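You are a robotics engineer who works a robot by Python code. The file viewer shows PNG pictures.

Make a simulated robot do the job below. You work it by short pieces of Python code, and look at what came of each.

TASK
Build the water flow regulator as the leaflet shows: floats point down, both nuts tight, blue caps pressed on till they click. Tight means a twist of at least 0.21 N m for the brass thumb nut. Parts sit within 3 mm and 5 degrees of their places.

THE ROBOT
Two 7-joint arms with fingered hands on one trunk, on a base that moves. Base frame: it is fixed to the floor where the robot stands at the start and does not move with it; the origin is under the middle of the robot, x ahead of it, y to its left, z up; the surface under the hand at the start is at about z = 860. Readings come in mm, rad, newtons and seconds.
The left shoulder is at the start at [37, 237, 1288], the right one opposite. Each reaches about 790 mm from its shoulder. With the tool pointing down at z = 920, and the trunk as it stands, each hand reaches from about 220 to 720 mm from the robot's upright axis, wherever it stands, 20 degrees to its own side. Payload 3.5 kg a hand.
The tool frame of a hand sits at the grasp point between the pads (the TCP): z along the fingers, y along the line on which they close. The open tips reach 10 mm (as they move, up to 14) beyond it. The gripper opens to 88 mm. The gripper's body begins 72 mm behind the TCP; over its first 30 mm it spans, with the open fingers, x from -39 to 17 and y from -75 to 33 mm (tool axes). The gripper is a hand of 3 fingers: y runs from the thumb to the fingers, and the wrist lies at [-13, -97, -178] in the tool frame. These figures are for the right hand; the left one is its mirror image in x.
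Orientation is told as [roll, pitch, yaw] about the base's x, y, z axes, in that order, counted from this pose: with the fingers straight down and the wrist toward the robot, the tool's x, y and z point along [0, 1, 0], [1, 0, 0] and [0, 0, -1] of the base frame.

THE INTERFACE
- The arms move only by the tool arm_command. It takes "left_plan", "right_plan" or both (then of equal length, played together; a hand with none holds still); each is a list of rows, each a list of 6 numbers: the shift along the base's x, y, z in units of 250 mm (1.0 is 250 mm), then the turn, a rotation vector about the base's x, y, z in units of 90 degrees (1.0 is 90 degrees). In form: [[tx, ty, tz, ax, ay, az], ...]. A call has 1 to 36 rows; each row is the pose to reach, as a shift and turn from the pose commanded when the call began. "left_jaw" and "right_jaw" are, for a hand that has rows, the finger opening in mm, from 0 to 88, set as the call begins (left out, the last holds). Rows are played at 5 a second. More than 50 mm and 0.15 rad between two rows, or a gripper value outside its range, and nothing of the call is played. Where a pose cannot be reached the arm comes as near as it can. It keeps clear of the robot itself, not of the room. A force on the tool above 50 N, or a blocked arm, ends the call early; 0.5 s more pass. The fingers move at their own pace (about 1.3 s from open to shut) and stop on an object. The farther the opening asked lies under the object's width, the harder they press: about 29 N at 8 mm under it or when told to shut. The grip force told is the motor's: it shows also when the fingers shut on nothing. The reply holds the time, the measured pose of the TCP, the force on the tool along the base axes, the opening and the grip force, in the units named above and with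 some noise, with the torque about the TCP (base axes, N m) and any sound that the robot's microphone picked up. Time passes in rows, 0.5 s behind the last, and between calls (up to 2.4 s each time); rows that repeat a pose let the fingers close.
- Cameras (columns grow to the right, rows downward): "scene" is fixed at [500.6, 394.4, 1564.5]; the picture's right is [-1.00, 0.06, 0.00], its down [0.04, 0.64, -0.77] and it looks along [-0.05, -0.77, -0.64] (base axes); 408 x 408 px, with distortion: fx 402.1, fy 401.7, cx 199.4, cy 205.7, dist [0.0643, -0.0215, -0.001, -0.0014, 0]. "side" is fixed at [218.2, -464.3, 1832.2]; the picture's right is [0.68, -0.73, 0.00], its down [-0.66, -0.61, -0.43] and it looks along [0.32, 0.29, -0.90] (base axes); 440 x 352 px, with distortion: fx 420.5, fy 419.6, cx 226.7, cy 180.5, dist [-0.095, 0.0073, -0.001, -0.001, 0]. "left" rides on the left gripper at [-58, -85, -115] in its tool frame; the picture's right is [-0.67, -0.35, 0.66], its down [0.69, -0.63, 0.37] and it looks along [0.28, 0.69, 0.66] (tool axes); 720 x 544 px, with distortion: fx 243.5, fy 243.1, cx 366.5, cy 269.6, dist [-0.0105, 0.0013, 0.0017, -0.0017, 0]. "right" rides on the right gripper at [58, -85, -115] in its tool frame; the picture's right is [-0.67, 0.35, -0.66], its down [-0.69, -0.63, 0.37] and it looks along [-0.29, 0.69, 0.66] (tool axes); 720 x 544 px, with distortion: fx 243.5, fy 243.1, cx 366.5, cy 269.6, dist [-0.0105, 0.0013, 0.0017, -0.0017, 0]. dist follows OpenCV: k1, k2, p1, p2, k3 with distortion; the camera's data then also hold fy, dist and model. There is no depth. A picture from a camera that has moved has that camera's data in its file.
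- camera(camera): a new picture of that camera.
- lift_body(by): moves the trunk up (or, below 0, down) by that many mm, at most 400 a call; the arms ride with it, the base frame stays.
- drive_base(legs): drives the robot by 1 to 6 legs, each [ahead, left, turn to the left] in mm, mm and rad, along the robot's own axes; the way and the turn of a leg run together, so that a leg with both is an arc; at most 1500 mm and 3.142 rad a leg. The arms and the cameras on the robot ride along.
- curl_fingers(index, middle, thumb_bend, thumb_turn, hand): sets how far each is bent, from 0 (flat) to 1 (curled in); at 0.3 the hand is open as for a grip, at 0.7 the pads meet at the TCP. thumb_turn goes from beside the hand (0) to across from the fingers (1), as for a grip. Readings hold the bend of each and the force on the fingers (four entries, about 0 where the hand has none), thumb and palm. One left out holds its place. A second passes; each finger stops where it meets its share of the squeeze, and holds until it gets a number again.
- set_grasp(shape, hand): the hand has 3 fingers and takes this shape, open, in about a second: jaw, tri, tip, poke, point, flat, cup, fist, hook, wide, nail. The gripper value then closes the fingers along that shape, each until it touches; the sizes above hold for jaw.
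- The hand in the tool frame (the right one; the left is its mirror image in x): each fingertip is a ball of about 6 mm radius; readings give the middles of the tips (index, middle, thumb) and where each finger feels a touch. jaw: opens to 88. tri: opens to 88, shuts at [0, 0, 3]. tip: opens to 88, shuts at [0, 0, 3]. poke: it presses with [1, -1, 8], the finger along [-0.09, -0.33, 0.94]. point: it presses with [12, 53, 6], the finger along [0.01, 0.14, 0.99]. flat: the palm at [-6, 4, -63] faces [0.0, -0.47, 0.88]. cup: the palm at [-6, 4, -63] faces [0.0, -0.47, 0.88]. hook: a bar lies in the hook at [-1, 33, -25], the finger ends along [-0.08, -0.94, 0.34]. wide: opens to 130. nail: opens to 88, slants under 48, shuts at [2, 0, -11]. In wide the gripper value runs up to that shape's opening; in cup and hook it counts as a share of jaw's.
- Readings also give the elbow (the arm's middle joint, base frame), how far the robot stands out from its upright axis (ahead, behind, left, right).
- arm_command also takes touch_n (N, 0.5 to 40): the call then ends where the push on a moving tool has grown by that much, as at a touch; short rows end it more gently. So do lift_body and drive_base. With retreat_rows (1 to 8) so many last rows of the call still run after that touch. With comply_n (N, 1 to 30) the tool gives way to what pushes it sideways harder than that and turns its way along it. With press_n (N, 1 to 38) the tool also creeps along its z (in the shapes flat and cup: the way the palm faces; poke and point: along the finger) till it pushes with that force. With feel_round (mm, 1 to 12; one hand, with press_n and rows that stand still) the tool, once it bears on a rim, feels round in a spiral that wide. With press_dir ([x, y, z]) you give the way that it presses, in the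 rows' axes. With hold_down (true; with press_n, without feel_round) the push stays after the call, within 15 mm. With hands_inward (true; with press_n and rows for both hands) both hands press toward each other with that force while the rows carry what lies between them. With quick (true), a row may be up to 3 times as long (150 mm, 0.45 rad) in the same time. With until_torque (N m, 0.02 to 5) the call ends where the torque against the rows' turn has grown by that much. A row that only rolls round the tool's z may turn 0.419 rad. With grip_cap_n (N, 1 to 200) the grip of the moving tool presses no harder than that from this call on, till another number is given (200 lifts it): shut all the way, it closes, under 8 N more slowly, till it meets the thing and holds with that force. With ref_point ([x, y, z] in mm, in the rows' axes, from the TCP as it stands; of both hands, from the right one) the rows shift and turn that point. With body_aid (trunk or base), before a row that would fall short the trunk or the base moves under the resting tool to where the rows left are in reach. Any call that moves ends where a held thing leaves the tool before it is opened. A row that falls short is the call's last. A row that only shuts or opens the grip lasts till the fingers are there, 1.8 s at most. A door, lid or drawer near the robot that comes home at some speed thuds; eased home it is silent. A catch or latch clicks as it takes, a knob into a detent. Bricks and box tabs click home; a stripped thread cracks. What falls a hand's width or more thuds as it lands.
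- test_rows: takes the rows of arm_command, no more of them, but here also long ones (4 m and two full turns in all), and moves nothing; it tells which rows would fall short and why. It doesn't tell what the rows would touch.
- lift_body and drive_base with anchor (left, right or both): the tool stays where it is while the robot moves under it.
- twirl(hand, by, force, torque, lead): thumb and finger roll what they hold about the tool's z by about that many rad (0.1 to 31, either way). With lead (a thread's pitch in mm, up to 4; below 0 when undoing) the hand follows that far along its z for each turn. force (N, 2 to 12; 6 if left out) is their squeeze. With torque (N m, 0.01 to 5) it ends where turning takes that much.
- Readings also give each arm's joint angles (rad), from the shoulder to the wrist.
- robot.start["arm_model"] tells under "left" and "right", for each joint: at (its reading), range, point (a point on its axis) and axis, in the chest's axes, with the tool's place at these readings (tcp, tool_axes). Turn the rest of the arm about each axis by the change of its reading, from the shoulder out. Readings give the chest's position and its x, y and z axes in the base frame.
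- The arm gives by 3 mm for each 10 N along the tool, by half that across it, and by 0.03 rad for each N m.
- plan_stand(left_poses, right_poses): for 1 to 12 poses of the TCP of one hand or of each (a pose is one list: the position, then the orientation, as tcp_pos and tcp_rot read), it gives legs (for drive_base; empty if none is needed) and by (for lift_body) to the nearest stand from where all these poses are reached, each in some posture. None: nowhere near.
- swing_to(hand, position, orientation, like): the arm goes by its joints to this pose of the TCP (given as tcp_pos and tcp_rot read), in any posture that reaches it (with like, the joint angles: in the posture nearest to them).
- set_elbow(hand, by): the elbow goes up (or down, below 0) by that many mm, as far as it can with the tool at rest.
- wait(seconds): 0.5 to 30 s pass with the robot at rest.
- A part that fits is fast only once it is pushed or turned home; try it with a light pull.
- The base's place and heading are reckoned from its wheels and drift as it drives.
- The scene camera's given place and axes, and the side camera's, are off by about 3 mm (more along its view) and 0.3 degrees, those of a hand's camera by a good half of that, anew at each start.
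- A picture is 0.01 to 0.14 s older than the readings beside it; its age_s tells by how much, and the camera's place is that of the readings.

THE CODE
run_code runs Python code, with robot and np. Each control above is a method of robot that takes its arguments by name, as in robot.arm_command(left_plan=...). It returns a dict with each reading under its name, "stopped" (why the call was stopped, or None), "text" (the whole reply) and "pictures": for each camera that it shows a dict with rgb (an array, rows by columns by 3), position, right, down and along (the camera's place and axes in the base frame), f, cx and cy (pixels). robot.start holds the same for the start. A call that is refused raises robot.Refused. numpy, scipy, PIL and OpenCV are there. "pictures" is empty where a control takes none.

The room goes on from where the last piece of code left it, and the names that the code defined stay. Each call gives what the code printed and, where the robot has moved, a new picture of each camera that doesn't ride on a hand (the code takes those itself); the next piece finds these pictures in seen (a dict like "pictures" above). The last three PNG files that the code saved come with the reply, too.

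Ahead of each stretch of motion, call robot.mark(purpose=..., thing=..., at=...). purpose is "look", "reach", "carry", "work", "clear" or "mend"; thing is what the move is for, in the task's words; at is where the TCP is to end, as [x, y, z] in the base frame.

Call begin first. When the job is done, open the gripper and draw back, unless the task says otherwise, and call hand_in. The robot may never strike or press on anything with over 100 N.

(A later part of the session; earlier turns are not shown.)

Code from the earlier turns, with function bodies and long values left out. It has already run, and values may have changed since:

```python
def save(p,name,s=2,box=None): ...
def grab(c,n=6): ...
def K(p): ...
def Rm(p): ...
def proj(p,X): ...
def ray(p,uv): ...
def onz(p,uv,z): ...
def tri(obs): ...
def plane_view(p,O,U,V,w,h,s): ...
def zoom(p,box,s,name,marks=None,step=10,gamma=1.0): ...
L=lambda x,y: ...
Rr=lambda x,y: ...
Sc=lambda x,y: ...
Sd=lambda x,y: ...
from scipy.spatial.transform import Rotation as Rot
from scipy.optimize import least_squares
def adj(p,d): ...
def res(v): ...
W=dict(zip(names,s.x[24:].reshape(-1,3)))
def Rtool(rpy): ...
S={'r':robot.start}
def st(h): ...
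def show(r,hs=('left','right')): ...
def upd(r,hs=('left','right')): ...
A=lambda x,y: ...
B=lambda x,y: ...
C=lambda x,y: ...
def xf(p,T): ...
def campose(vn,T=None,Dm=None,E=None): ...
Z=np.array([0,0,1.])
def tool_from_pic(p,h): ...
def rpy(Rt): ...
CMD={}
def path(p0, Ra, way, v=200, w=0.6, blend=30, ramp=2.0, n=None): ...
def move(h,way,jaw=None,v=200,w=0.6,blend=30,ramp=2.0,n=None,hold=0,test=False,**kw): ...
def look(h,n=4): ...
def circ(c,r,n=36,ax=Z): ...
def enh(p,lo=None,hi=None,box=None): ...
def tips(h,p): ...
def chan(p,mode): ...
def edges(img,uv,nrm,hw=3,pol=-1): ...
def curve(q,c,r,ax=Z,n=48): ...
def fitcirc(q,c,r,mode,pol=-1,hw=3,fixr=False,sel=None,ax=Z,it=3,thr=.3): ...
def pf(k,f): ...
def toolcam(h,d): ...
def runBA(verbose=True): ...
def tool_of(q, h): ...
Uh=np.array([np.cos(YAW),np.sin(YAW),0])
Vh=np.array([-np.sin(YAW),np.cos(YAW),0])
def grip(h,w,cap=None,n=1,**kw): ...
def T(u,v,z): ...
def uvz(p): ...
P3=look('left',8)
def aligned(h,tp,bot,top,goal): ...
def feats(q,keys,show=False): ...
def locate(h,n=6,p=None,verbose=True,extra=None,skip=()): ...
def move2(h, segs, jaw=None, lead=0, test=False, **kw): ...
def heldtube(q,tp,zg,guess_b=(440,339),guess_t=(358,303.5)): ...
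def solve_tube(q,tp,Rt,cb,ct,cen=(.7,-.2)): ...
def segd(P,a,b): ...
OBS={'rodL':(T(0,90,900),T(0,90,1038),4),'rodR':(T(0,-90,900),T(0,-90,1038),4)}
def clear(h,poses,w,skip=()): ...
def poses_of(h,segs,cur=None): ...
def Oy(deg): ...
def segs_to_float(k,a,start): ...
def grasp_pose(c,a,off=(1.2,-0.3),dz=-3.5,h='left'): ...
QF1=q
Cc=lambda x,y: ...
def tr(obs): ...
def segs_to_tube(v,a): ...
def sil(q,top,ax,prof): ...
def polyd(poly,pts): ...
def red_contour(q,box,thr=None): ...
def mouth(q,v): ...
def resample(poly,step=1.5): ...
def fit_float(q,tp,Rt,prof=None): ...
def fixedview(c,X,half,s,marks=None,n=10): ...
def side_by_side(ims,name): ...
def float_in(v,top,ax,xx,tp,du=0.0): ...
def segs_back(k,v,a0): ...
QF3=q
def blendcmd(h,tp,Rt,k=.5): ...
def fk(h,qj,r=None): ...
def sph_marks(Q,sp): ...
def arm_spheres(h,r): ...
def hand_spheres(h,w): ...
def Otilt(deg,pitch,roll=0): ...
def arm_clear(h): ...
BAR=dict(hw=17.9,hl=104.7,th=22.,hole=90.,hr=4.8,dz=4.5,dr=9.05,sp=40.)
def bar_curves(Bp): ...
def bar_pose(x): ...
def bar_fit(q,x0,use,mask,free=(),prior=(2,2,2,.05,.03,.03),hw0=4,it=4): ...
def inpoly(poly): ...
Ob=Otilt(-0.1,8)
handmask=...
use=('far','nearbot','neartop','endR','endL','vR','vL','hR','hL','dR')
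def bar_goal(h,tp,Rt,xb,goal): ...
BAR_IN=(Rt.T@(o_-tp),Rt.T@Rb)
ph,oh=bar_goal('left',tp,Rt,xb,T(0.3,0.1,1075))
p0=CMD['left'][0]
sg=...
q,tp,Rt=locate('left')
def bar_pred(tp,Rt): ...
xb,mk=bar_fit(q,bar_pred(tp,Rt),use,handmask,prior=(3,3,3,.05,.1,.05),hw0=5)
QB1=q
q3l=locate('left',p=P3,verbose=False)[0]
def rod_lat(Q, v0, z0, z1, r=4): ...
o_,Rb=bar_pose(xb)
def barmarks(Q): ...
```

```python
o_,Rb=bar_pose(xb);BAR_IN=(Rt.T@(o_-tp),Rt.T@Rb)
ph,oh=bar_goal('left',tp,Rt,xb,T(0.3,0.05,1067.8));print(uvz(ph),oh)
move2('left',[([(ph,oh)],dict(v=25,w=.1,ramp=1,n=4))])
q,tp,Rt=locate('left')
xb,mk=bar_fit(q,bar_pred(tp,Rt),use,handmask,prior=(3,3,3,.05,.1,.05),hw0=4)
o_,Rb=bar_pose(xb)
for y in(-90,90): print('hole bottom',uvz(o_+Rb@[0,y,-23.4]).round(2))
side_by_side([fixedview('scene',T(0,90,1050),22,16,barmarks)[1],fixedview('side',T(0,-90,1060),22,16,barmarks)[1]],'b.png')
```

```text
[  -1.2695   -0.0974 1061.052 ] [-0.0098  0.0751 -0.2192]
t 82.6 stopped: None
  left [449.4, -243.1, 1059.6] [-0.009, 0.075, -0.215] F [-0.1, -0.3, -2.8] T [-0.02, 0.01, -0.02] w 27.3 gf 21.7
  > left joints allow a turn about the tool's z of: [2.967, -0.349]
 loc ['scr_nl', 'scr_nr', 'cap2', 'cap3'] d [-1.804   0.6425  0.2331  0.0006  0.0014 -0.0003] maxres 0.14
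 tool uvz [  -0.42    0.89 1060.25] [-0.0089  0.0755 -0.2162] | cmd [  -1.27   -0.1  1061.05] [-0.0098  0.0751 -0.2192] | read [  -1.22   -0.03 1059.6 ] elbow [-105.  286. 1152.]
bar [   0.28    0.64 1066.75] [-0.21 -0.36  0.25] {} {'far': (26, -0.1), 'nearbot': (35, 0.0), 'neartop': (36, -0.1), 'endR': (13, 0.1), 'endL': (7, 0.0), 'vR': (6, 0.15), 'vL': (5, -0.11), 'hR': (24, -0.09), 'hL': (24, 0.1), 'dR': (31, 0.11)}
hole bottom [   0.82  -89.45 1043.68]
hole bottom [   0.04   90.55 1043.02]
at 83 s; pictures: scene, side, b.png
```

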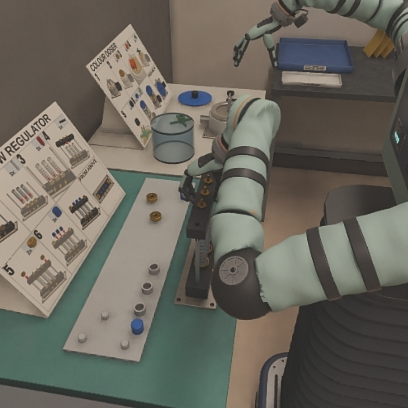

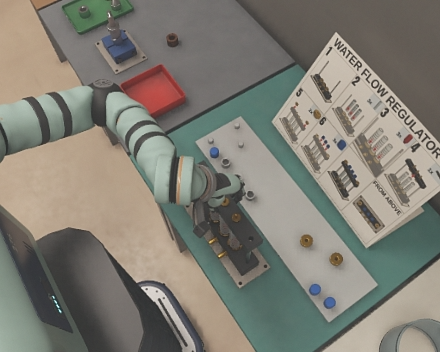

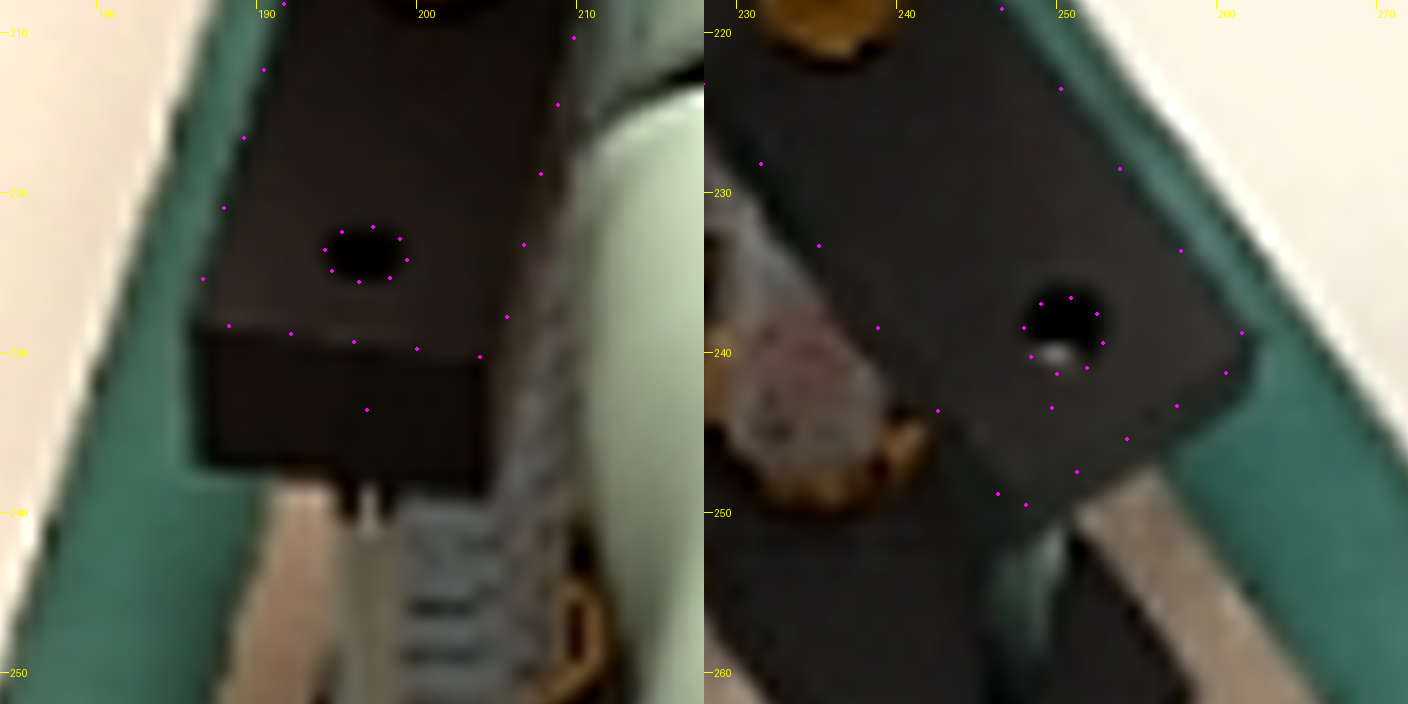

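```python
BAR_IN=(Rt.T@(o_-tp),Rt.T@Rb)
ph,oh=bar_goal('left',tp,Rt,xb,T(0.3,0.1,1065));print(uvz(ph),oh)
r=move('left',[(ph,oh),(ph-44*Z,oh)],v=25,w=.1,blend=.5,ramp=1,touch_n=5)
q,tp,Rt=locate('left')
xb,mk=bar_fit(q,bar_pred(tp,Rt),use,handmask,prior=(3,3,3,.05,.1,.05),hw0=4)
zoom(enh(q,0,190),(250,130,620,480),3.6,'a.png',marks=mk)
```

```text
[  -1.2878   -0.6087 1059.3088] [-0.006   0.0813 -0.2232]
t 84.1 stopped: stopped in row 5 (left hand): the force on the tool changed by as much as was asked; the commanded pose now lies on the row's line, as far along as the tool got
  left [452.5, -244.3, 1048.1] [-0.01, 0.075, -0.223] F [0.7, 2.8, -1.3] T [-0.02, 0.01, 0.01] w 28.6 gf 23.7
  > left joints allow a turn about the tool's z of: [2.967, -0.349]
  > stopped in row 5 (left hand): the force on the tool changed by as much as was asked; the commanded pose now lies on the row's line, as far along as the tool got
  CMD reset to [ 451.4 -241.6 1050.5]
 loc ['scr_nl', 'scr_nr', 'cap2', 'cap3'] d [ 0.6536 -0.8296 -0.6026 -0.0011 -0.0013  0.0006] maxres 0.10
 tool uvz [   0.35    0.48 1050.73] [-0.0094  0.0773 -0.2253] | cmd [   0.4     1.91 1050.54] [-0.006   0.0813 -0.2232] | read [   2.07   -0.47 1048.1 ] elbow [-106.  286. 1147.]
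bar [   1.17    1.41 1060.47] [-2.79 -2.22 -1.68] {} {'far': (9, 0.56), 'nearbot': (17, -0.9), 'neartop': (25, -0.49), 'endR': (10, 0.03), 'endL': (7, -0.22), 'vR': (4, 0.78), 'vL': (5, 0.19), 'hR': (21, -0.21), 'hL': (11, -0.02), 'dR': (19, 0.16)}
at 84 s; pictures: scene, side, a.png
```

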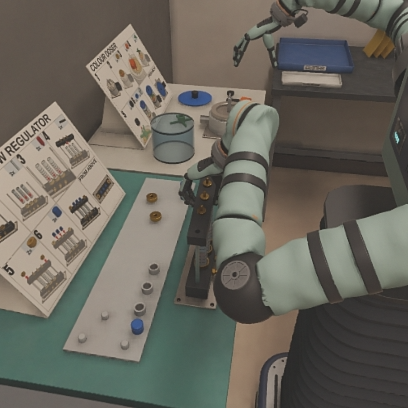

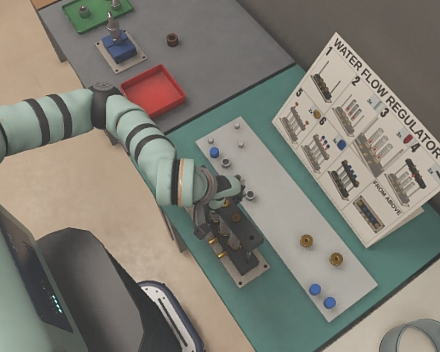

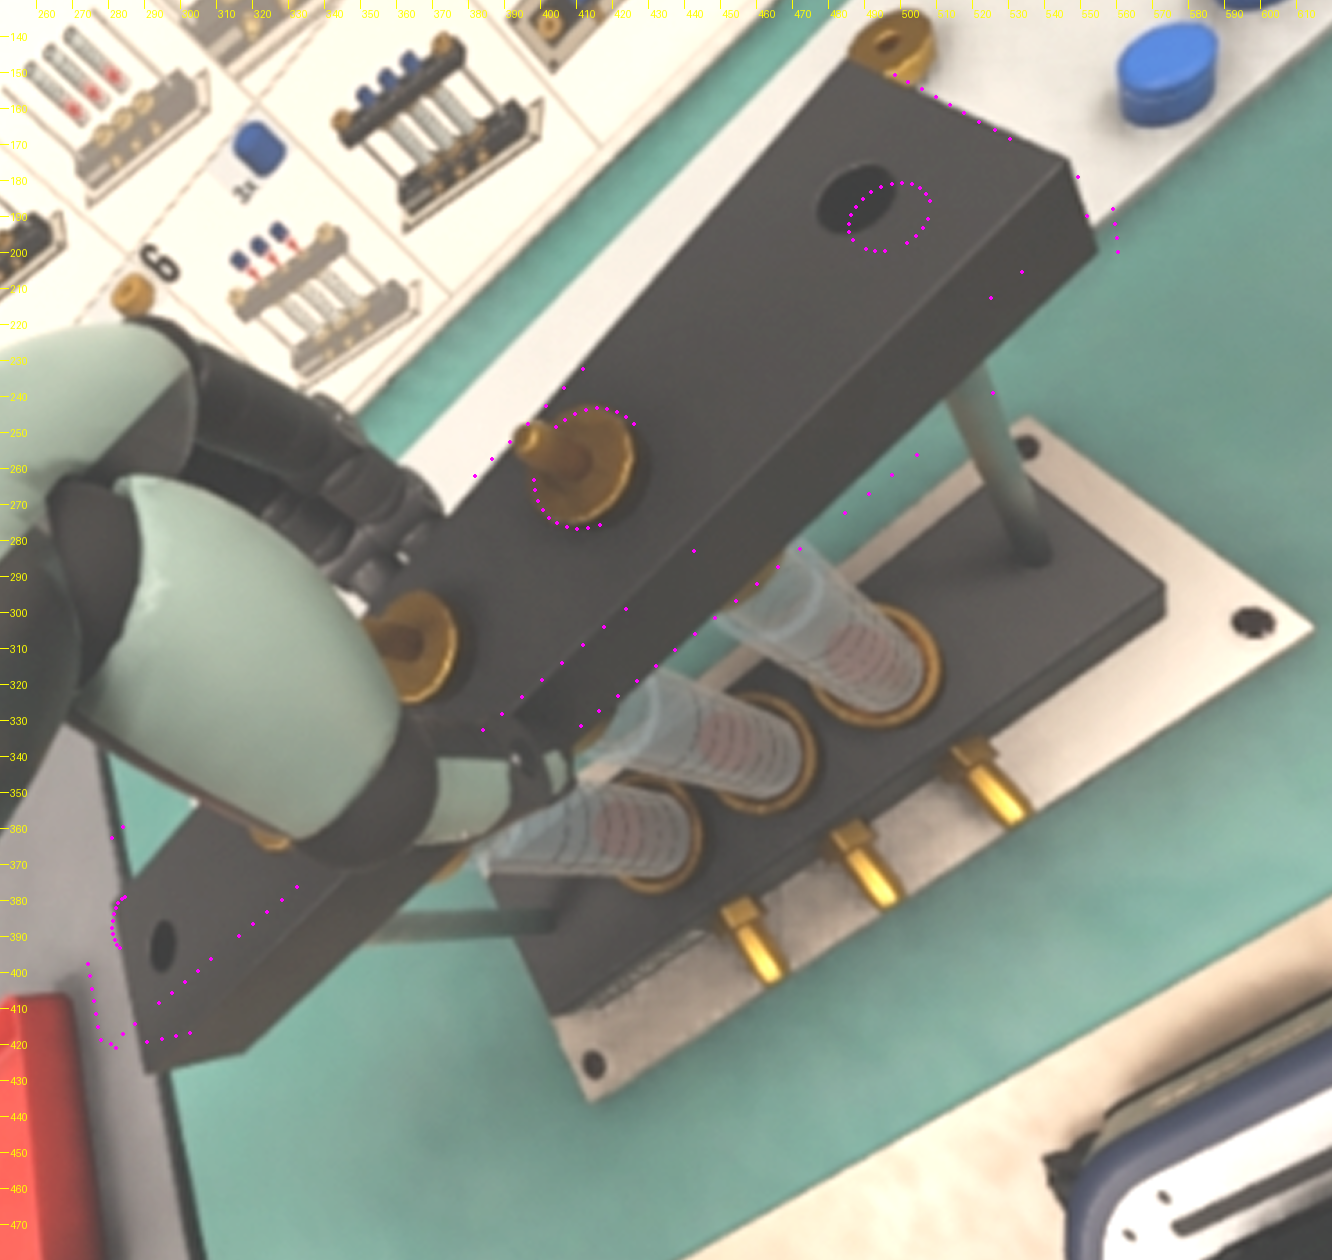

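```python
Az=lambda x,y:(250+x/3.6,130+y/3.6)
def bar_from_pts(q,x0,pairs):
    def f(x):
        o,R_=bar_pose(x);return (proj(q,[o+R_@np.array(p,float) for p,_ in pairs])-np.array([u for _,u in pairs])).ravel()
    s=least_squares(f,x0);print('pts fit',s.x[:3].round(1),np.degrees(s.x[3:]).round(1),np.abs(s.fun).max().round(2));return s.x
hw,hl,th=BAR['hw'],BAR['hl'],BAR['th']
x1=bar_from_pts(q,xb,[((0,-90,0),Az(856,199)),((0,90,0),Az(163,946)),((hw,-hl,0),Az(848,57)),((-hw,-hl,0),Az(1068,158)),((-hw,-hl,-th),Az(1099,252)),((-hw,hl,0),Az(146,1073)),((-hw,hl,-th),Az(246,1052)),((hw,hl,0),Az(112,906))])
xb,mk=bar_fit(q,x1,use,handmask,prior=(3,3,3,.05,.1,.05),hw0=3)
o_,Rb=bar_pose(xb)
for y in(-90,90): print('hole bottom',uvz(o_+Rb@[0,y,-23.4]).round(2),'top',uvz(o_+Rb@[0,y,0]).round(2))
print(S['r']['left_fingertips'],S['r']['left_finger forces'])
zoom(enh(q,0,190),(250,130,620,480),3.6,'a.png',marks=mk)
side_by_side([fixedview('scene',T(0,90,1050),22,16,barmarks)[1],fixedview('side',T(0,-90,1060),22,16,barmarks)[1]],'b.png')
# the rod's tip, as seen earlier
side_by_side([zoom(P3,(390,208,440,252),12,None),zoom(QF3,(240,0,290,44),12,None)],'c.png')
```

```text
pts fit [   1.1    1.5 1057.1] [-5.5 -0.4  1.4] 0.9
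bar [   0.94    1.86 1057.5 ] [-5.69 -0.31  1.3 ] {} {'far': (26, -0.11), 'nearbot': (33, 0.1), 'neartop': (31, -0.1), 'endR': (11, 0.1), 'endL': (14, -0.01), 'vR': (5, 0.1), 'vL': (5, -0.09), 'hR': (24, -0.1), 'hL': (24, 0.1), 'dR': (28, 0.19)}
hole bottom [   3.11  -89.99 1043.14] top [   2.96  -87.67 1066.43]
hole bottom [  -0.93   89.08 1025.28] top [  -1.08   91.39 1048.56]
[[-4.8, 21.6, 2.7], [9.0, 22.9, 3.1], [0.0, -20.9, 1.7]] [14.5, 7.5, 0.0, 0.0, 21.5, 0.0]
at 84 s; pictures: a.png, b.png, c.png
```

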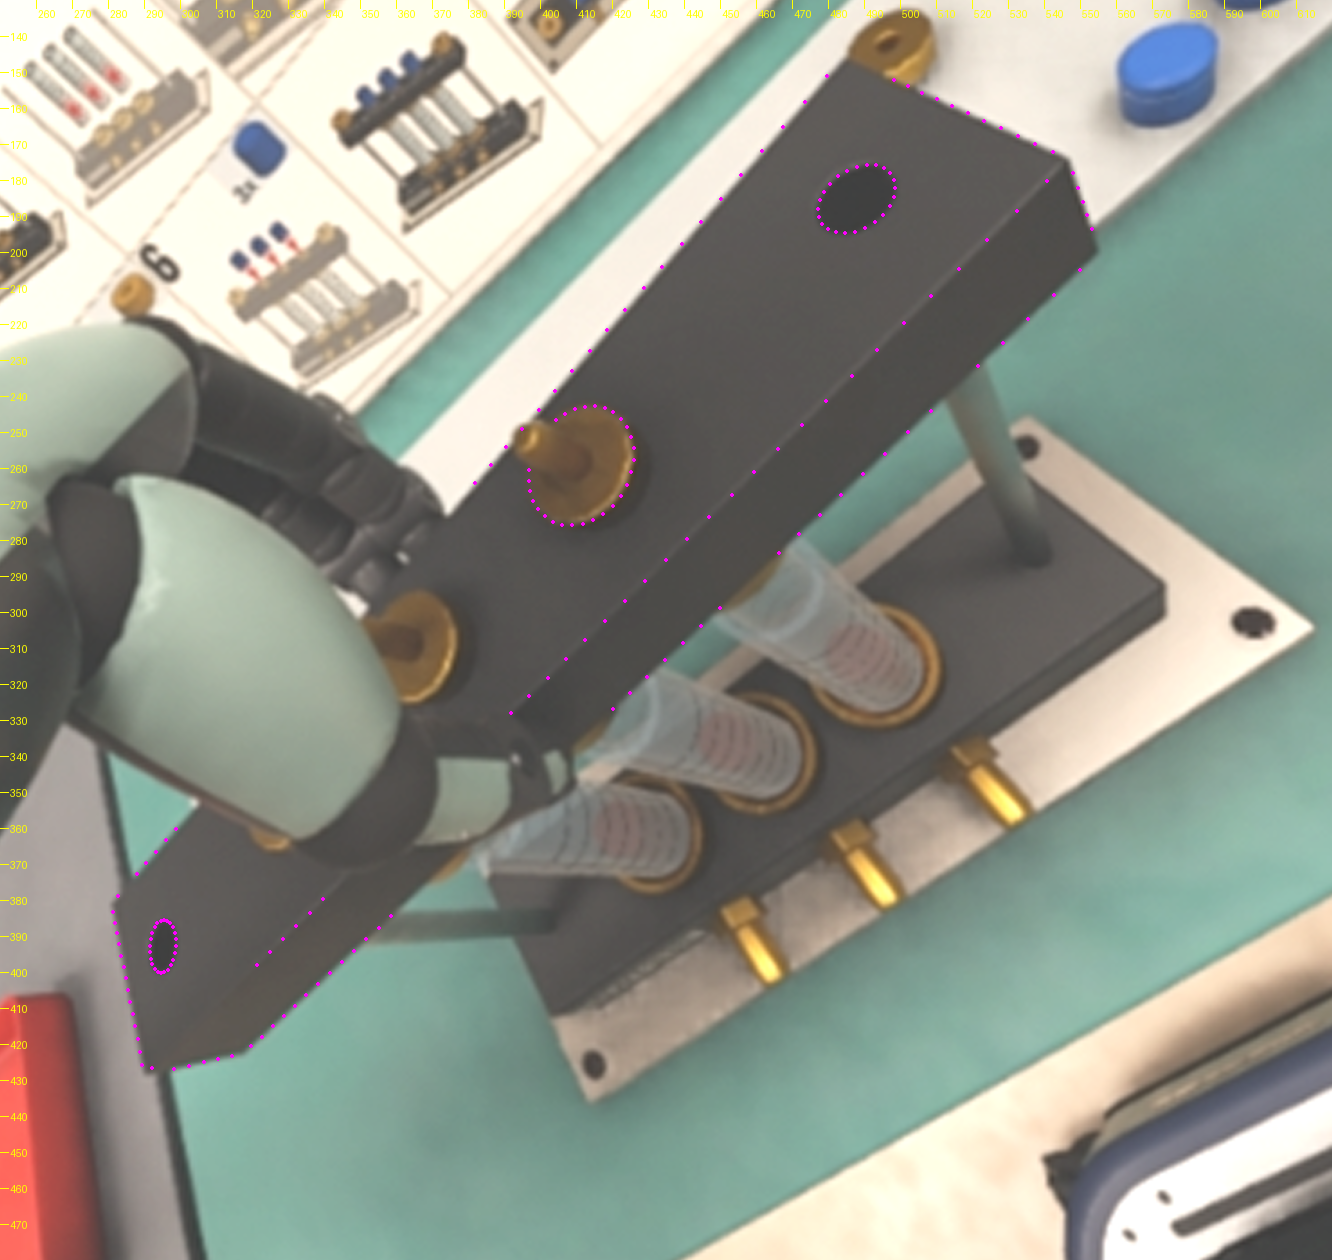

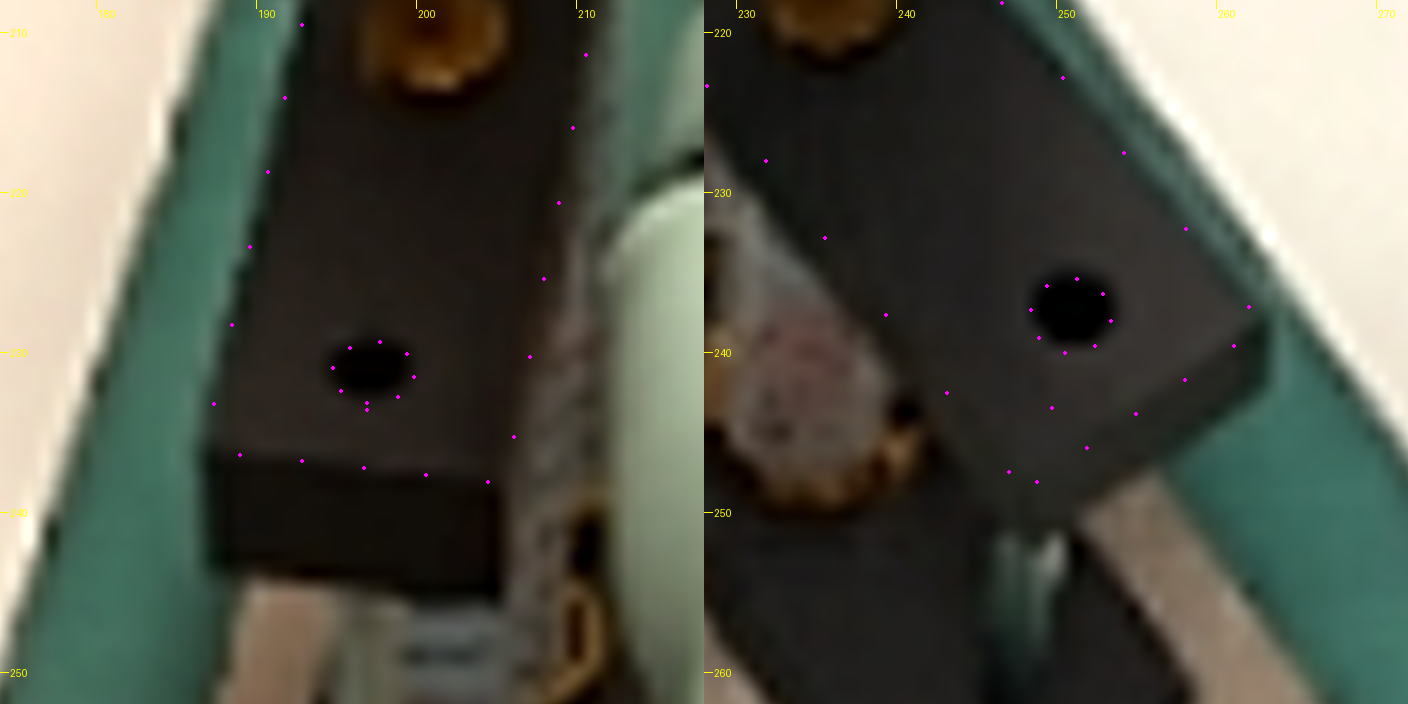

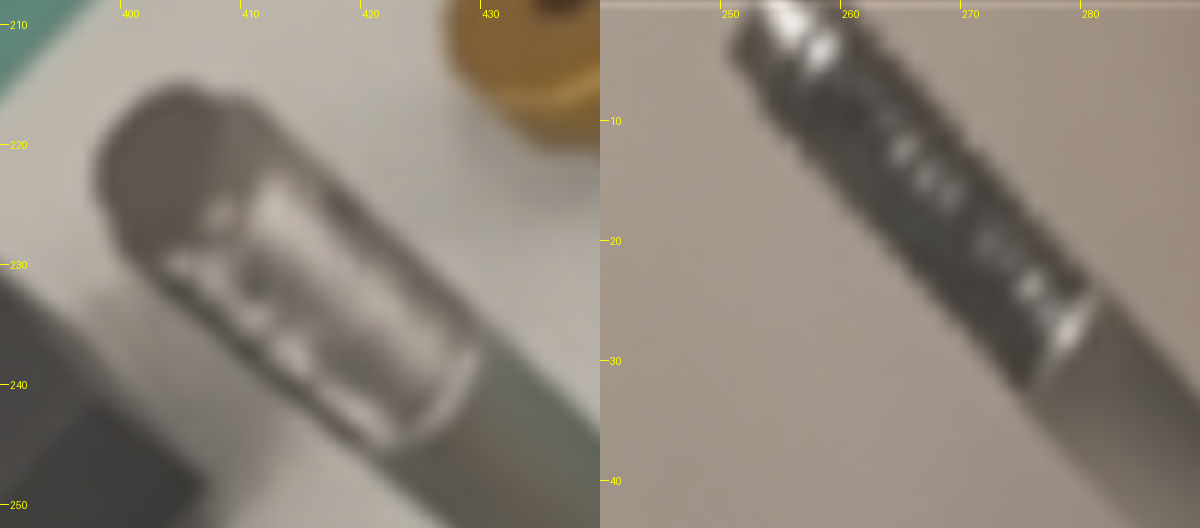

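```python
BAR_IN=(Rt.T@(o_-tp),Rt.T@Rb)
def about(h,pivot,rv,shift=(0,0,0),base=None):
    p,R_=base or CMD[h];dR=Rot.from_rotvec(rv).as_matrix()
    return pivot+dR@(p-pivot)+np.array(shift),rpy(dR@R_)
CMD['left']=(tp,Rt)
piv=T(0,90,1036)
p1,o1=about('left',piv,Z*np.radians(-1.15),shift=0.2*Z)
print(uvz(p1),o1)
robot.mark(purpose='mend',thing='top bar',at=p1.round(1).tolist())
move2('left',[([(p1,o1)],dict(n=3,ramp=.5))])
q,tp,Rt=locate('left')
xb,mk=bar_fit(q,bar_pred(tp,Rt),use,handmask,prior=(3,3,3,.05,.1,.05),hw0=5)
o_,Rb=bar_pose(xb)
for y in(-90,90): print('hole bottom',uvz(o_+Rb@[0,y,-23.4]).round(2),'top',uvz(o_+Rb@[0,y,0]).round(2))
zoom(enh(q,0,190),(250,130,620,480),3,'a.png',marks=mk)
side_by_side([fixedview('scene',T(0,90,1050),22,16,barmarks)[1],fixedview('side',T(0,-90,1060),22,16,barmarks)[1]],'b.png')
```

```text
[  -1.4446    0.4922 1050.9312] [-0.0094  0.0773 -0.2453]
t 85.1 stopped: None
  left [449.7, -244.1, 1049.0] [-0.005, 0.081, -0.237] F [1.5, 1.2, -4.3] T [-0.04, -0.02, -0.03] w 27.5 gf 20.6
  > left joints allow a turn about the tool's z of: [2.967, -0.349]
 loc ['scr_nl', 'scr_nr', 'cap2', 'cap3'] d [-0.4194  0.4937 -0.341   0.0002  0.0001 -0.0005] maxres 0.12
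 tool uvz [  -1.75   -0.49 1050.07] [-0.0067  0.0796 -0.2381] | cmd [  -1.44    0.49 1050.93] [-0.0094  0.0773 -0.2453] | read [  -0.7    -0.94 1049.  ] elbow [-109.  284. 1148.]
bar [  -1.06    0.37 1056.53] [-3.38 -0.09 -0.03] {} {'far': (26, -0.1), 'nearbot': (34, 0.0), 'neartop': (34, -0.1), 'endR': (14, 0.1), 'endL': (14, -0.05), 'vR': (6, 0.15), 'vL': (5, -0.01), 'hR': (24, -0.1), 'hL': (24, 0.0), 'dR': (29, 0.2)}
hole bottom [  -1.08  -90.85 1038.47] top [  -1.12  -89.47 1061.83]
hole bottom [  -0.97   88.84 1027.87] top [  -1.01   90.22 1051.23]
at 85 s; pictures: scene, side, a.png, b.png
```

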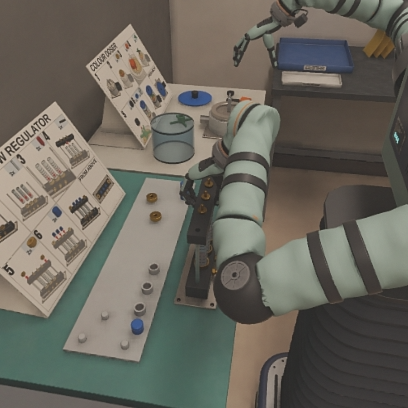

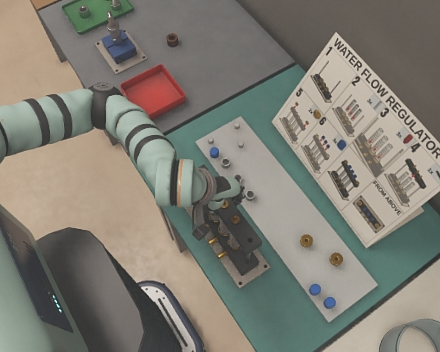

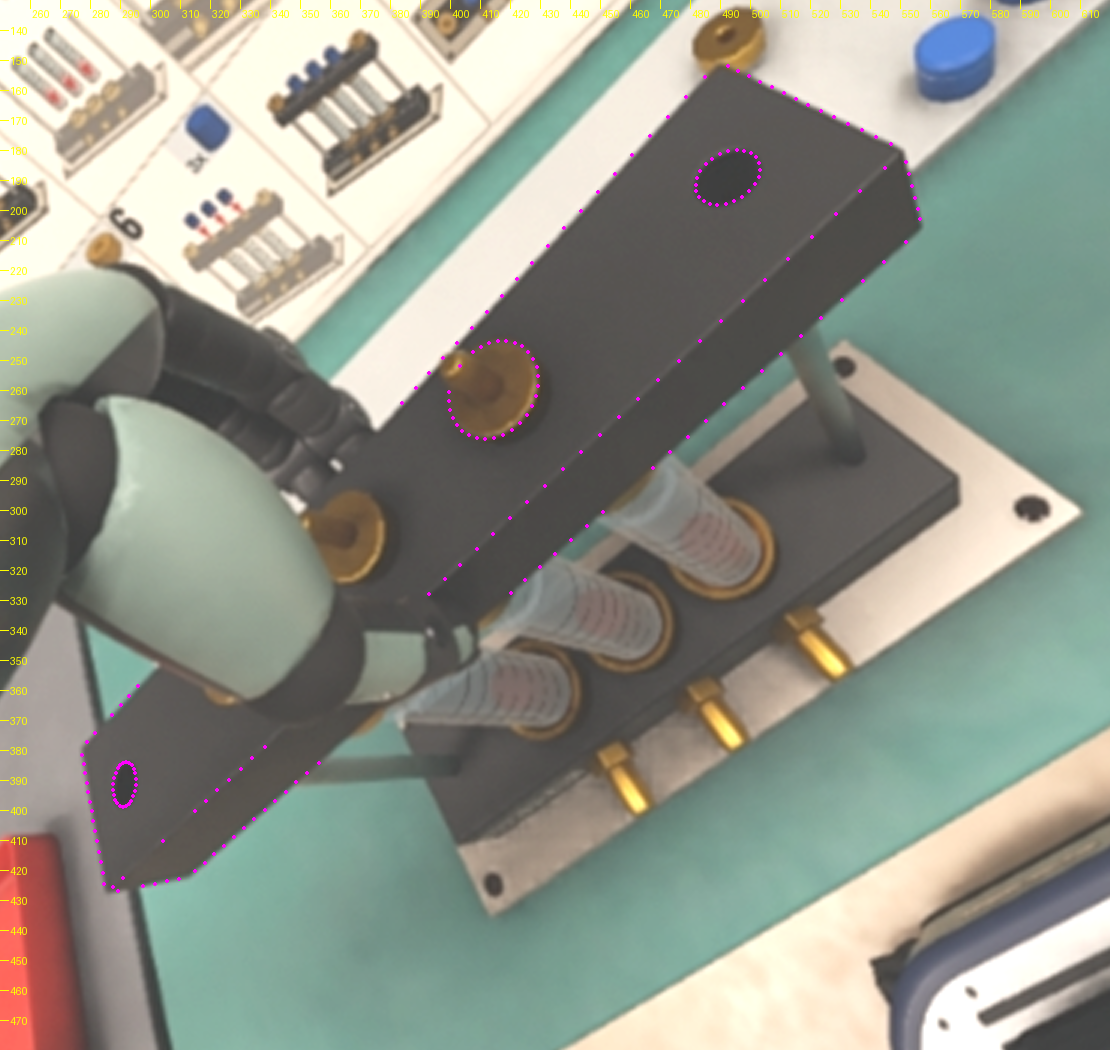

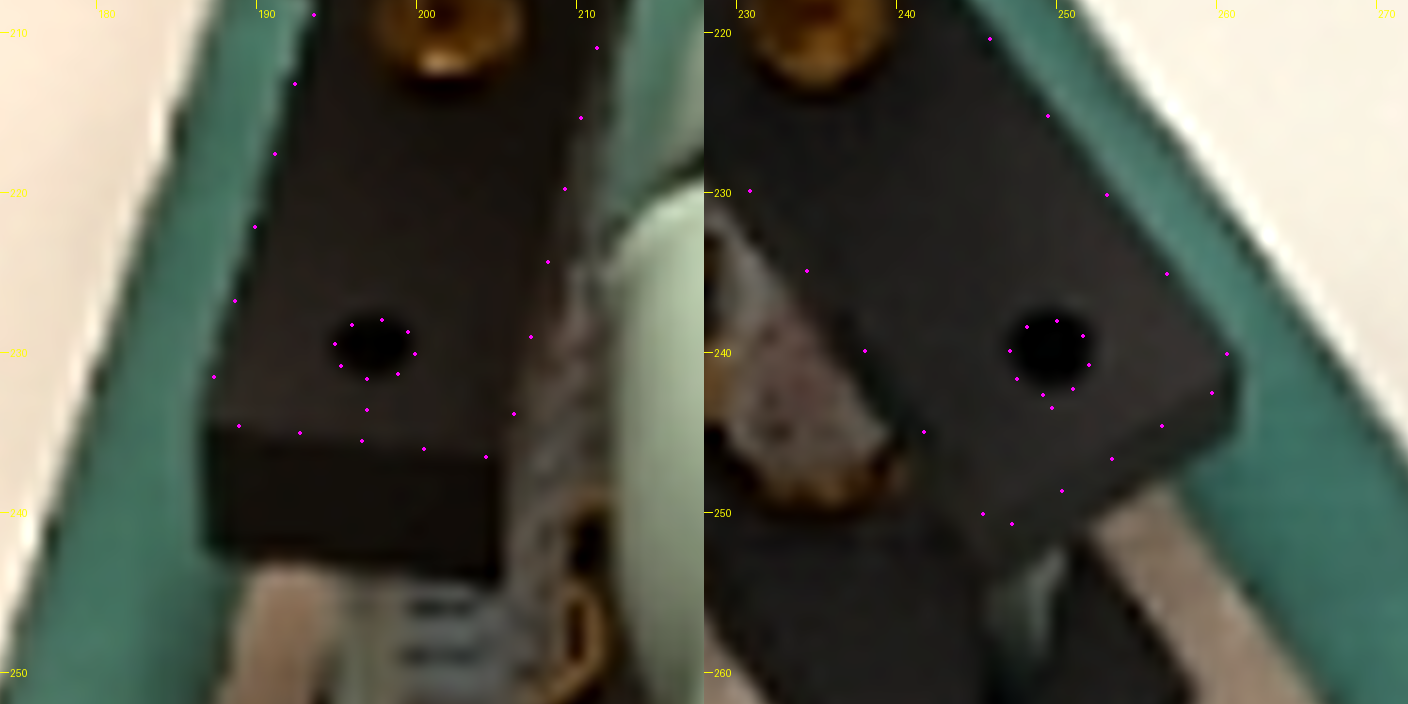

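```python
BAR_IN=(Rt.T@(o_-tp),Rt.T@Rb)
ph,oh=bar_goal('left',tp,Rt,xb,T(-0.1,0.1,1050.5));print(uvz(ph),oh)
robot.mark(purpose='carry',thing='top bar',at=(ph-27*Z).round(1).tolist())
r=move('left',[(ph,oh),(ph-29*Z,oh)],v=25,w=.12,blend=.5,ramp=1,touch_n=7)
q,tp,Rt=locate('left')
xb,mk=bar_fit(q,bar_pred(tp,Rt),use,handmask,prior=(3,3,3,.05,.1,.05),hw0=5)
o_,Rb=bar_pose(xb)
for y in(-90,90): print('hole bottom',uvz(o_+Rb@[0,y,-23.4]).round(2),'top',uvz(o_+Rb@[0,y,0]).round(2))
zoom(enh(q,0,190),(250,130,620,480),3.6,'a.png',marks=mk)
```

```text
[  -0.4915    0.5992 1044.8656] [ 0.0497  0.0792 -0.2401]
t 86.8 stopped: stopped in row 6 (left hand): the force on the tool changed by as much as was asked; the commanded pose now lies on the row's line, as far along as the tool got
  left [449.7, -244.8, 1038.3] [0.053, 0.083, -0.235] F [0.4, -0.7, -3.3] T [-0.01, -0.03, -0.03] w 28.5 gf 22.2
  > left joints allow a turn about the tool's z of: [2.967, -0.349]
  > stopped in row 6 (left hand): the force on the tool changed by as much as was asked; the commanded pose now lies on the row's line, as far along as the tool got
  CMD reset to [ 449.4 -243.1 1040. ]
 loc ['scr_nl', 'scr_nr', 'scr_fr', 'cap2', 'cap3'] d [-0.0354 -0.1606 -0.2702 -0.001  -0.0003 -0.0016] maxres 0.16
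 tool uvz [  -1.2    -0.29 1040.28] [ 0.0517  0.0825 -0.2364] | cmd [  -1.25   -0.03 1040.01] [ 0.0497  0.0792 -0.2401] | read [  -0.53   -1.62 1038.3 ] elbow [-105.  276. 1147.]
bar [  -0.53    0.02 1046.7 ] [1.25 0.19 0.16] {} {'far': (25, -0.1), 'nearbot': (35, 0.01), 'neartop': (35, -0.1), 'endR': (14, 0.1), 'endL': (7, -0.01), 'vR': (6, 0.1), 'vL': (4, -0.01), 'hR': (20, -0.05), 'hL': (24, 0.09), 'dR': (30, 0.2)}
hole bottom [  -0.36  -89.45 1021.34] top [  -0.29  -89.96 1044.74]
hole bottom [  -0.86   90.51 1025.26] top [  -0.78   90.   1048.66]
at 87 s; pictures: scene, side, a.png
```

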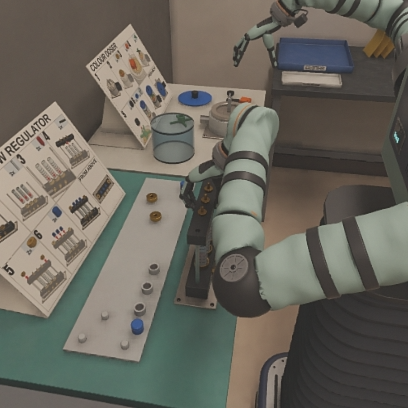

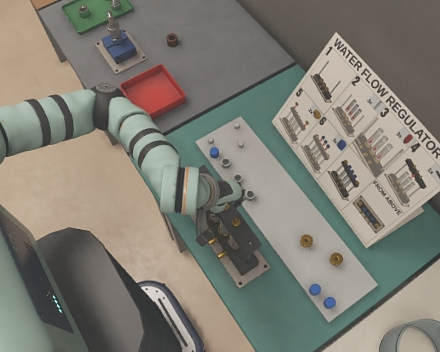

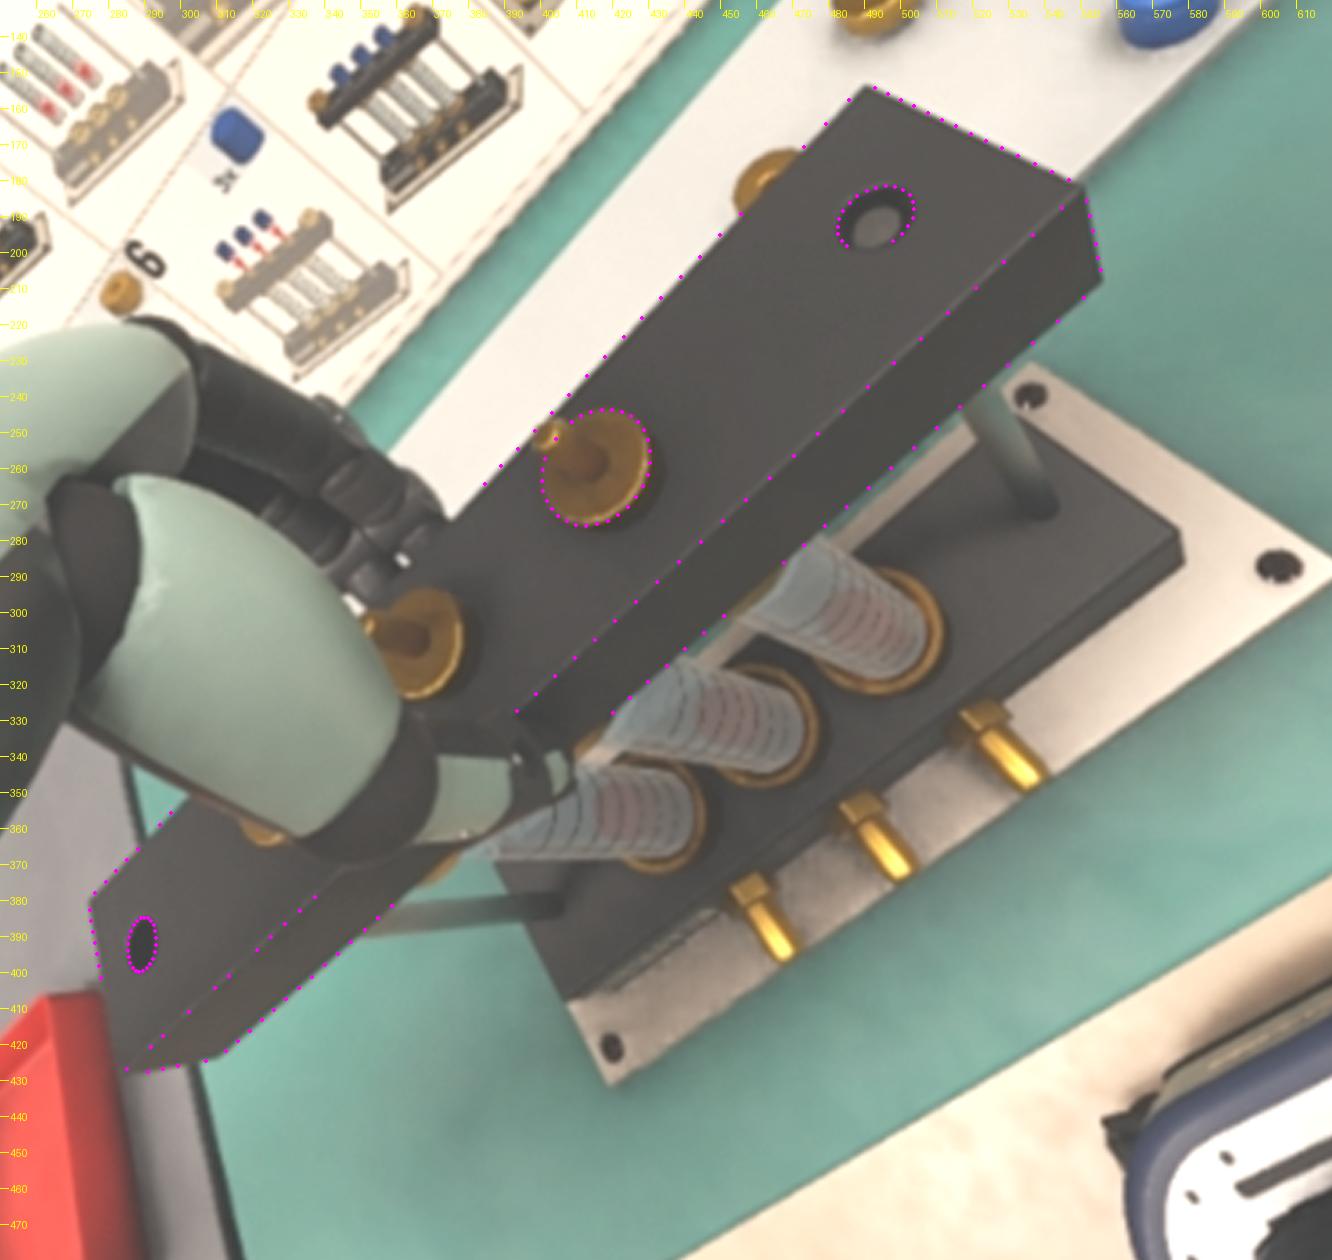

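```python
BAR_IN=(Rt.T@(o_-tp),Rt.T@Rb)
xb2=xb.copy();xb2[5]+=np.radians(.1)
ph,oh=bar_goal('left',tp,Rt,xb2,T(0.45,0.05,1047));print(uvz(ph),oh)
move2('left',[([(ph,oh)],dict(n=2,ramp=.5)),([(ph-26*Z,oh)],dict(v=20,ramp=1))],touch_n=7)
q,tp,Rt=locate('left');CMD['left']=(tp,CMD['left'][1])
xb,mk=bar_fit(q,bar_pred(tp,Rt),use,handmask,prior=(3,3,3,.05,.1,.05),hw0=5)
o_,Rb=bar_pose(xb)
for y in(-90,90): print('hole bottom',uvz(o_+Rb@[0,y,-23.4]).round(2),'top',uvz(o_+Rb@[0,y,0]).round(2))
zoom(enh(q,0,190),(250,130,620,480),3.6,'a.png',marks=mk)
```

```text
[  -0.2506   -0.1414 1040.3164] [ 0.0279  0.0757 -0.2463]
t 89.1 stopped: None
  left [450.8, -244.6, 1016.0] [0.029, 0.075, -0.243] F [-0.4, -0.4, 2.2] T [-0.02, 0.0, 0.04] w 27.9 gf 21.7
  > left joints allow a turn about the tool's z of: [3.142, -0.349]
 loc ['scr_nl', 'scr_nr', 'cap2'] d [ 0.0095 -1.1437  0.0629 -0.0005  0.      0.0011] maxres 0.05
 tool uvz [  -0.07   -0.44 1017.21] [ 0.029   0.0771 -0.2456] | cmd [  -0.25   -0.14 1014.32] [ 0.0279  0.0757 -0.2463] | read [   0.49   -1.16 1016.  ] elbow [-118.  281. 1132.]
bar [   0.38   -0.38 1024.02] [ 0.   -0.12 -0.33] {} {'far': (26, -0.05), 'nearbot': (31, -0.0), 'neartop': (39, -0.1), 'endR': (13, 0.1), 'endL': (10, -0.1), 'vR': (6, 0.15), 'vL': (5, -0.09), 'hR': (18, -0.45), 'hL': (17, -0.1), 'dR': (29, 0.29)}
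hole bottom [  -0.09  -90.38 1000.61] top [  -0.14  -90.38 1024.01]
hole bottom [   0.95   89.62 1000.63] top [   0.9    89.62 1024.03]
at 89 s; pictures: scene, side, a.png
```

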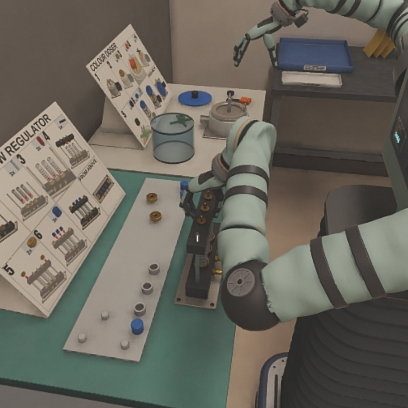

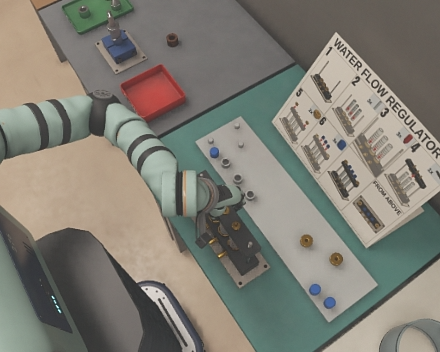

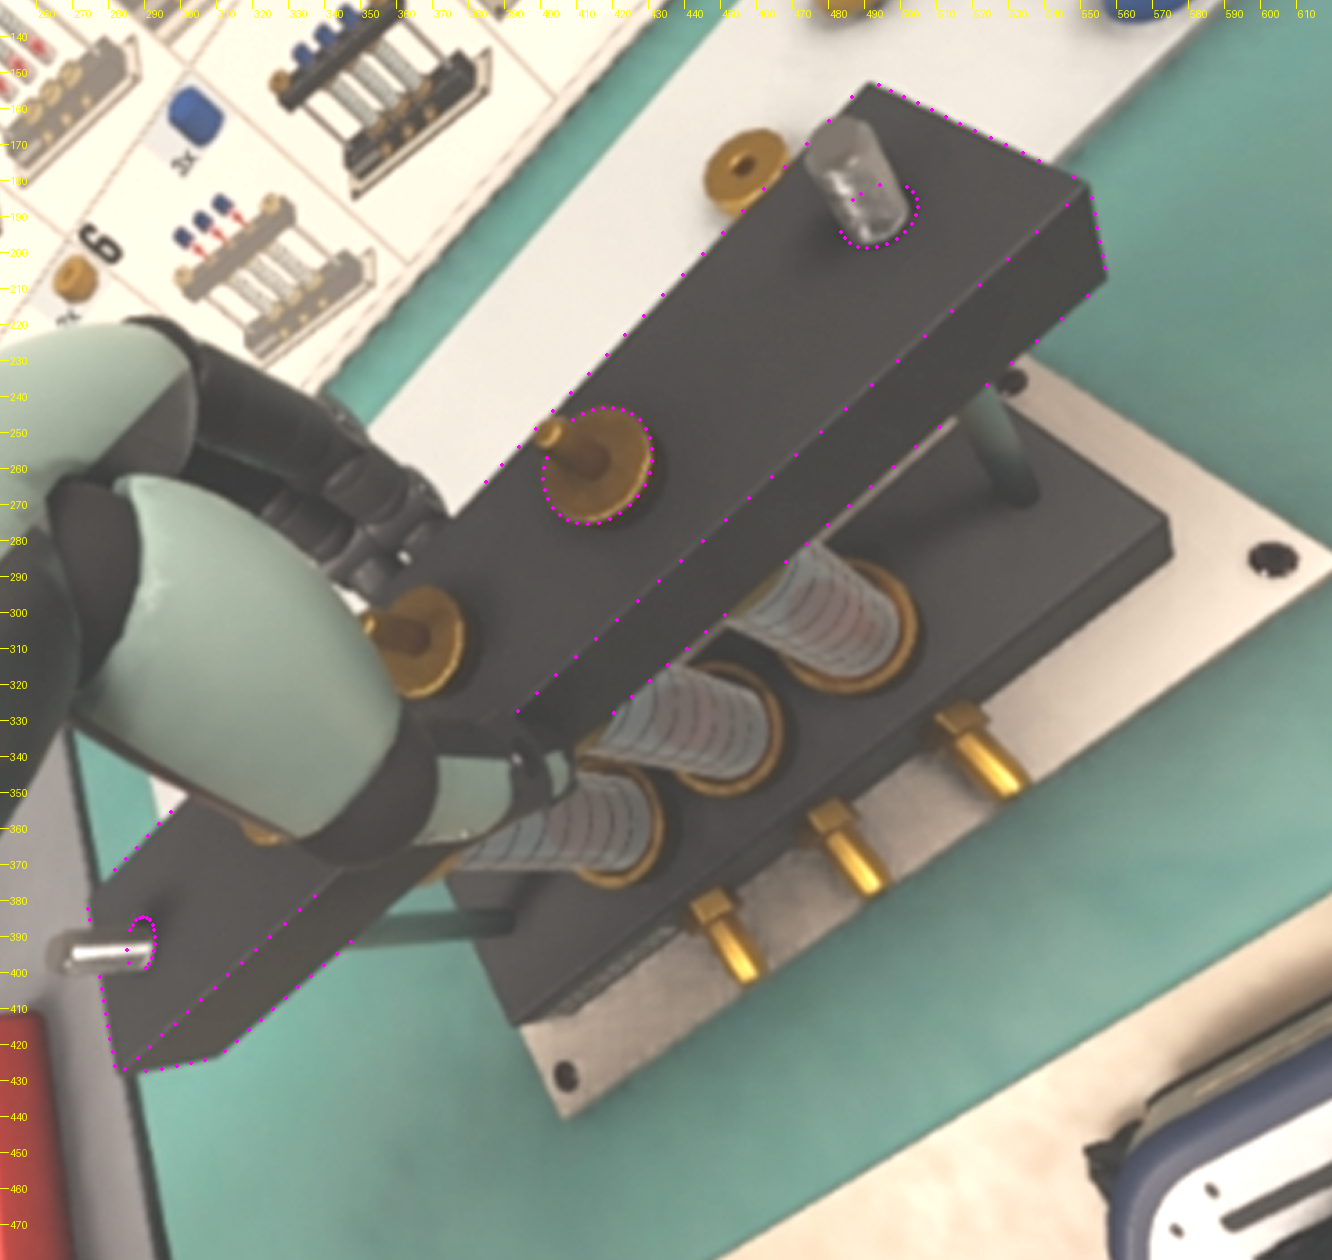

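```python
XBAR=xb.copy()
OBS['bar']=(T(0,-92,1010),T(0,92,1010),22)
for v in(-40,0,40): OBS['stem%d'%v]=(T(0,v,1024),T(0,v,1038),4)
def rows_of(h,segs,lead=0):
    p0,Ra=CMD[h];rows=[[0]*6]*lead;cur=(p0,Ra)
    for way,opt in segs:
        rr,end=path(*cur,way,**opt)
        for x in rr:
            rv=(Rot.from_rotvec(x[3:]*np.pi/2)*Rot.from_matrix(cur[1]@Ra.T)).as_rotvec()/(np.pi/2)
            rows.append(list((cur[0]-p0)/250+x[:3])+list(rv))
        cur=end
    return [[float(a) for a in x] for x in rows],cur
def move_both(sl,sr,jl=None,jr=None,leadl=0,leadr=0,test=False,**kw):
    a,ea=rows_of('left',sl,leadl);b,eb=rows_of('right',sr,leadr);n=max(len(a),len(b))
    a+=[a[-1]]*(n-len(a));b+=[b[-1]]*(n-len(b))
    t=robot.test_rows(left_plan=a,right_plan=b)['text']
    if test or not t.startswith('every row'): print(n,t);return None
    if jl is not None: kw['left_jaw']=jl
    if jr is not None: kw['right_jaw']=jr
    r=upd(robot.arm_command(left_plan=a,right_plan=b,**kw))
    if r['stopped']: CMD['left']=(st('left')[0],Rtool(st('left')[1]));CMD['right']=(st('right')[0],Rtool(st('right')[1]))
    else: CMD['left']=ea;CMD['right']=eb
    return r
qr,tpr,Rtr=locate('right');CMD['right']=(tpr,Rtr)
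pl=CMD['left'][0]
sl=[([(pl+55*Z,Otilt(0,3)),(T(60,110,1085),Oy(-25)),(T(99,205,1055),Oy(-55))],dict(v=180,blend=35,ramp=2))]
gn=W['nut1']-1.5*Z
sr=[([(T(110,-190,1060),Oy(42)),(gn+85*Z,Oy(55)),(gn+30*Z,Oy(55))],dict(v=200,blend=50,ramp=2.5))]
print(clear('left',poses_of('left',sl),50,skip=('bar',)));print(clear('right',poses_of('right',sr)+[(gn,Rtool(Oy(55)))],44))
move_both(sl,sr,leadl=3,test=True)
```

```text
loc ['scr_fr', 'cap2', 'cap3'] d [ 0.042  -0.8818  0.0163 -0.0013 -0.0002 -0.0005] maxres 0.20
 tool uvz [ -59.33 -437.13 1171.45] [ 0.0033  0.0012 -0.2416] | cmd [ -58.76 -439.3  1171.48] [ 0.0031  0.0019 -0.2417] | read [ -59.77 -437.1  1171.  ] elbow [-417. -540. 1266.]
{'rodL': (31.3, 15, 8), 'rodR': (76.9, 0, 7), 'tube-40': (30.2, 0, 13), 'tube0': (16.9, 0, 13), 'tube40': (28.5, 0, 14), 'stem-40': (35.1, 2, 13), 'stem0': (19.1, 1, 8), 'stem40': (27.2, 10, 8)}
{'rodL': (227.5, 36, 19), 'rodR': (63.5, 40, 1), 'tube-40': (99.6, 40, 1), 'tube0': (137.4, 40, 1), 'tube40': (176.0, 40, 1), 'bar': (44.0, 40, 1), 'stem-40': (108.2, 39, 1), 'stem0': (146.1, 39, 1), 'stem40': (184.8, 39, 1)}
15 every row is in reach
left fingertips at the last pose, as now bent (base frame): [[598.0, -90.0, 1049.0], [612.0, -86.0, 1049.0], [588.0, -49.0, 1050.0]]
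right fingertips at the last pose, as now bent (base frame): [[601.0, -361.0, 913.0], [611.0, -371.0, 912.0], [530.0, -430.0, 914.0]]
at 89 s; pictures: scene, side
```

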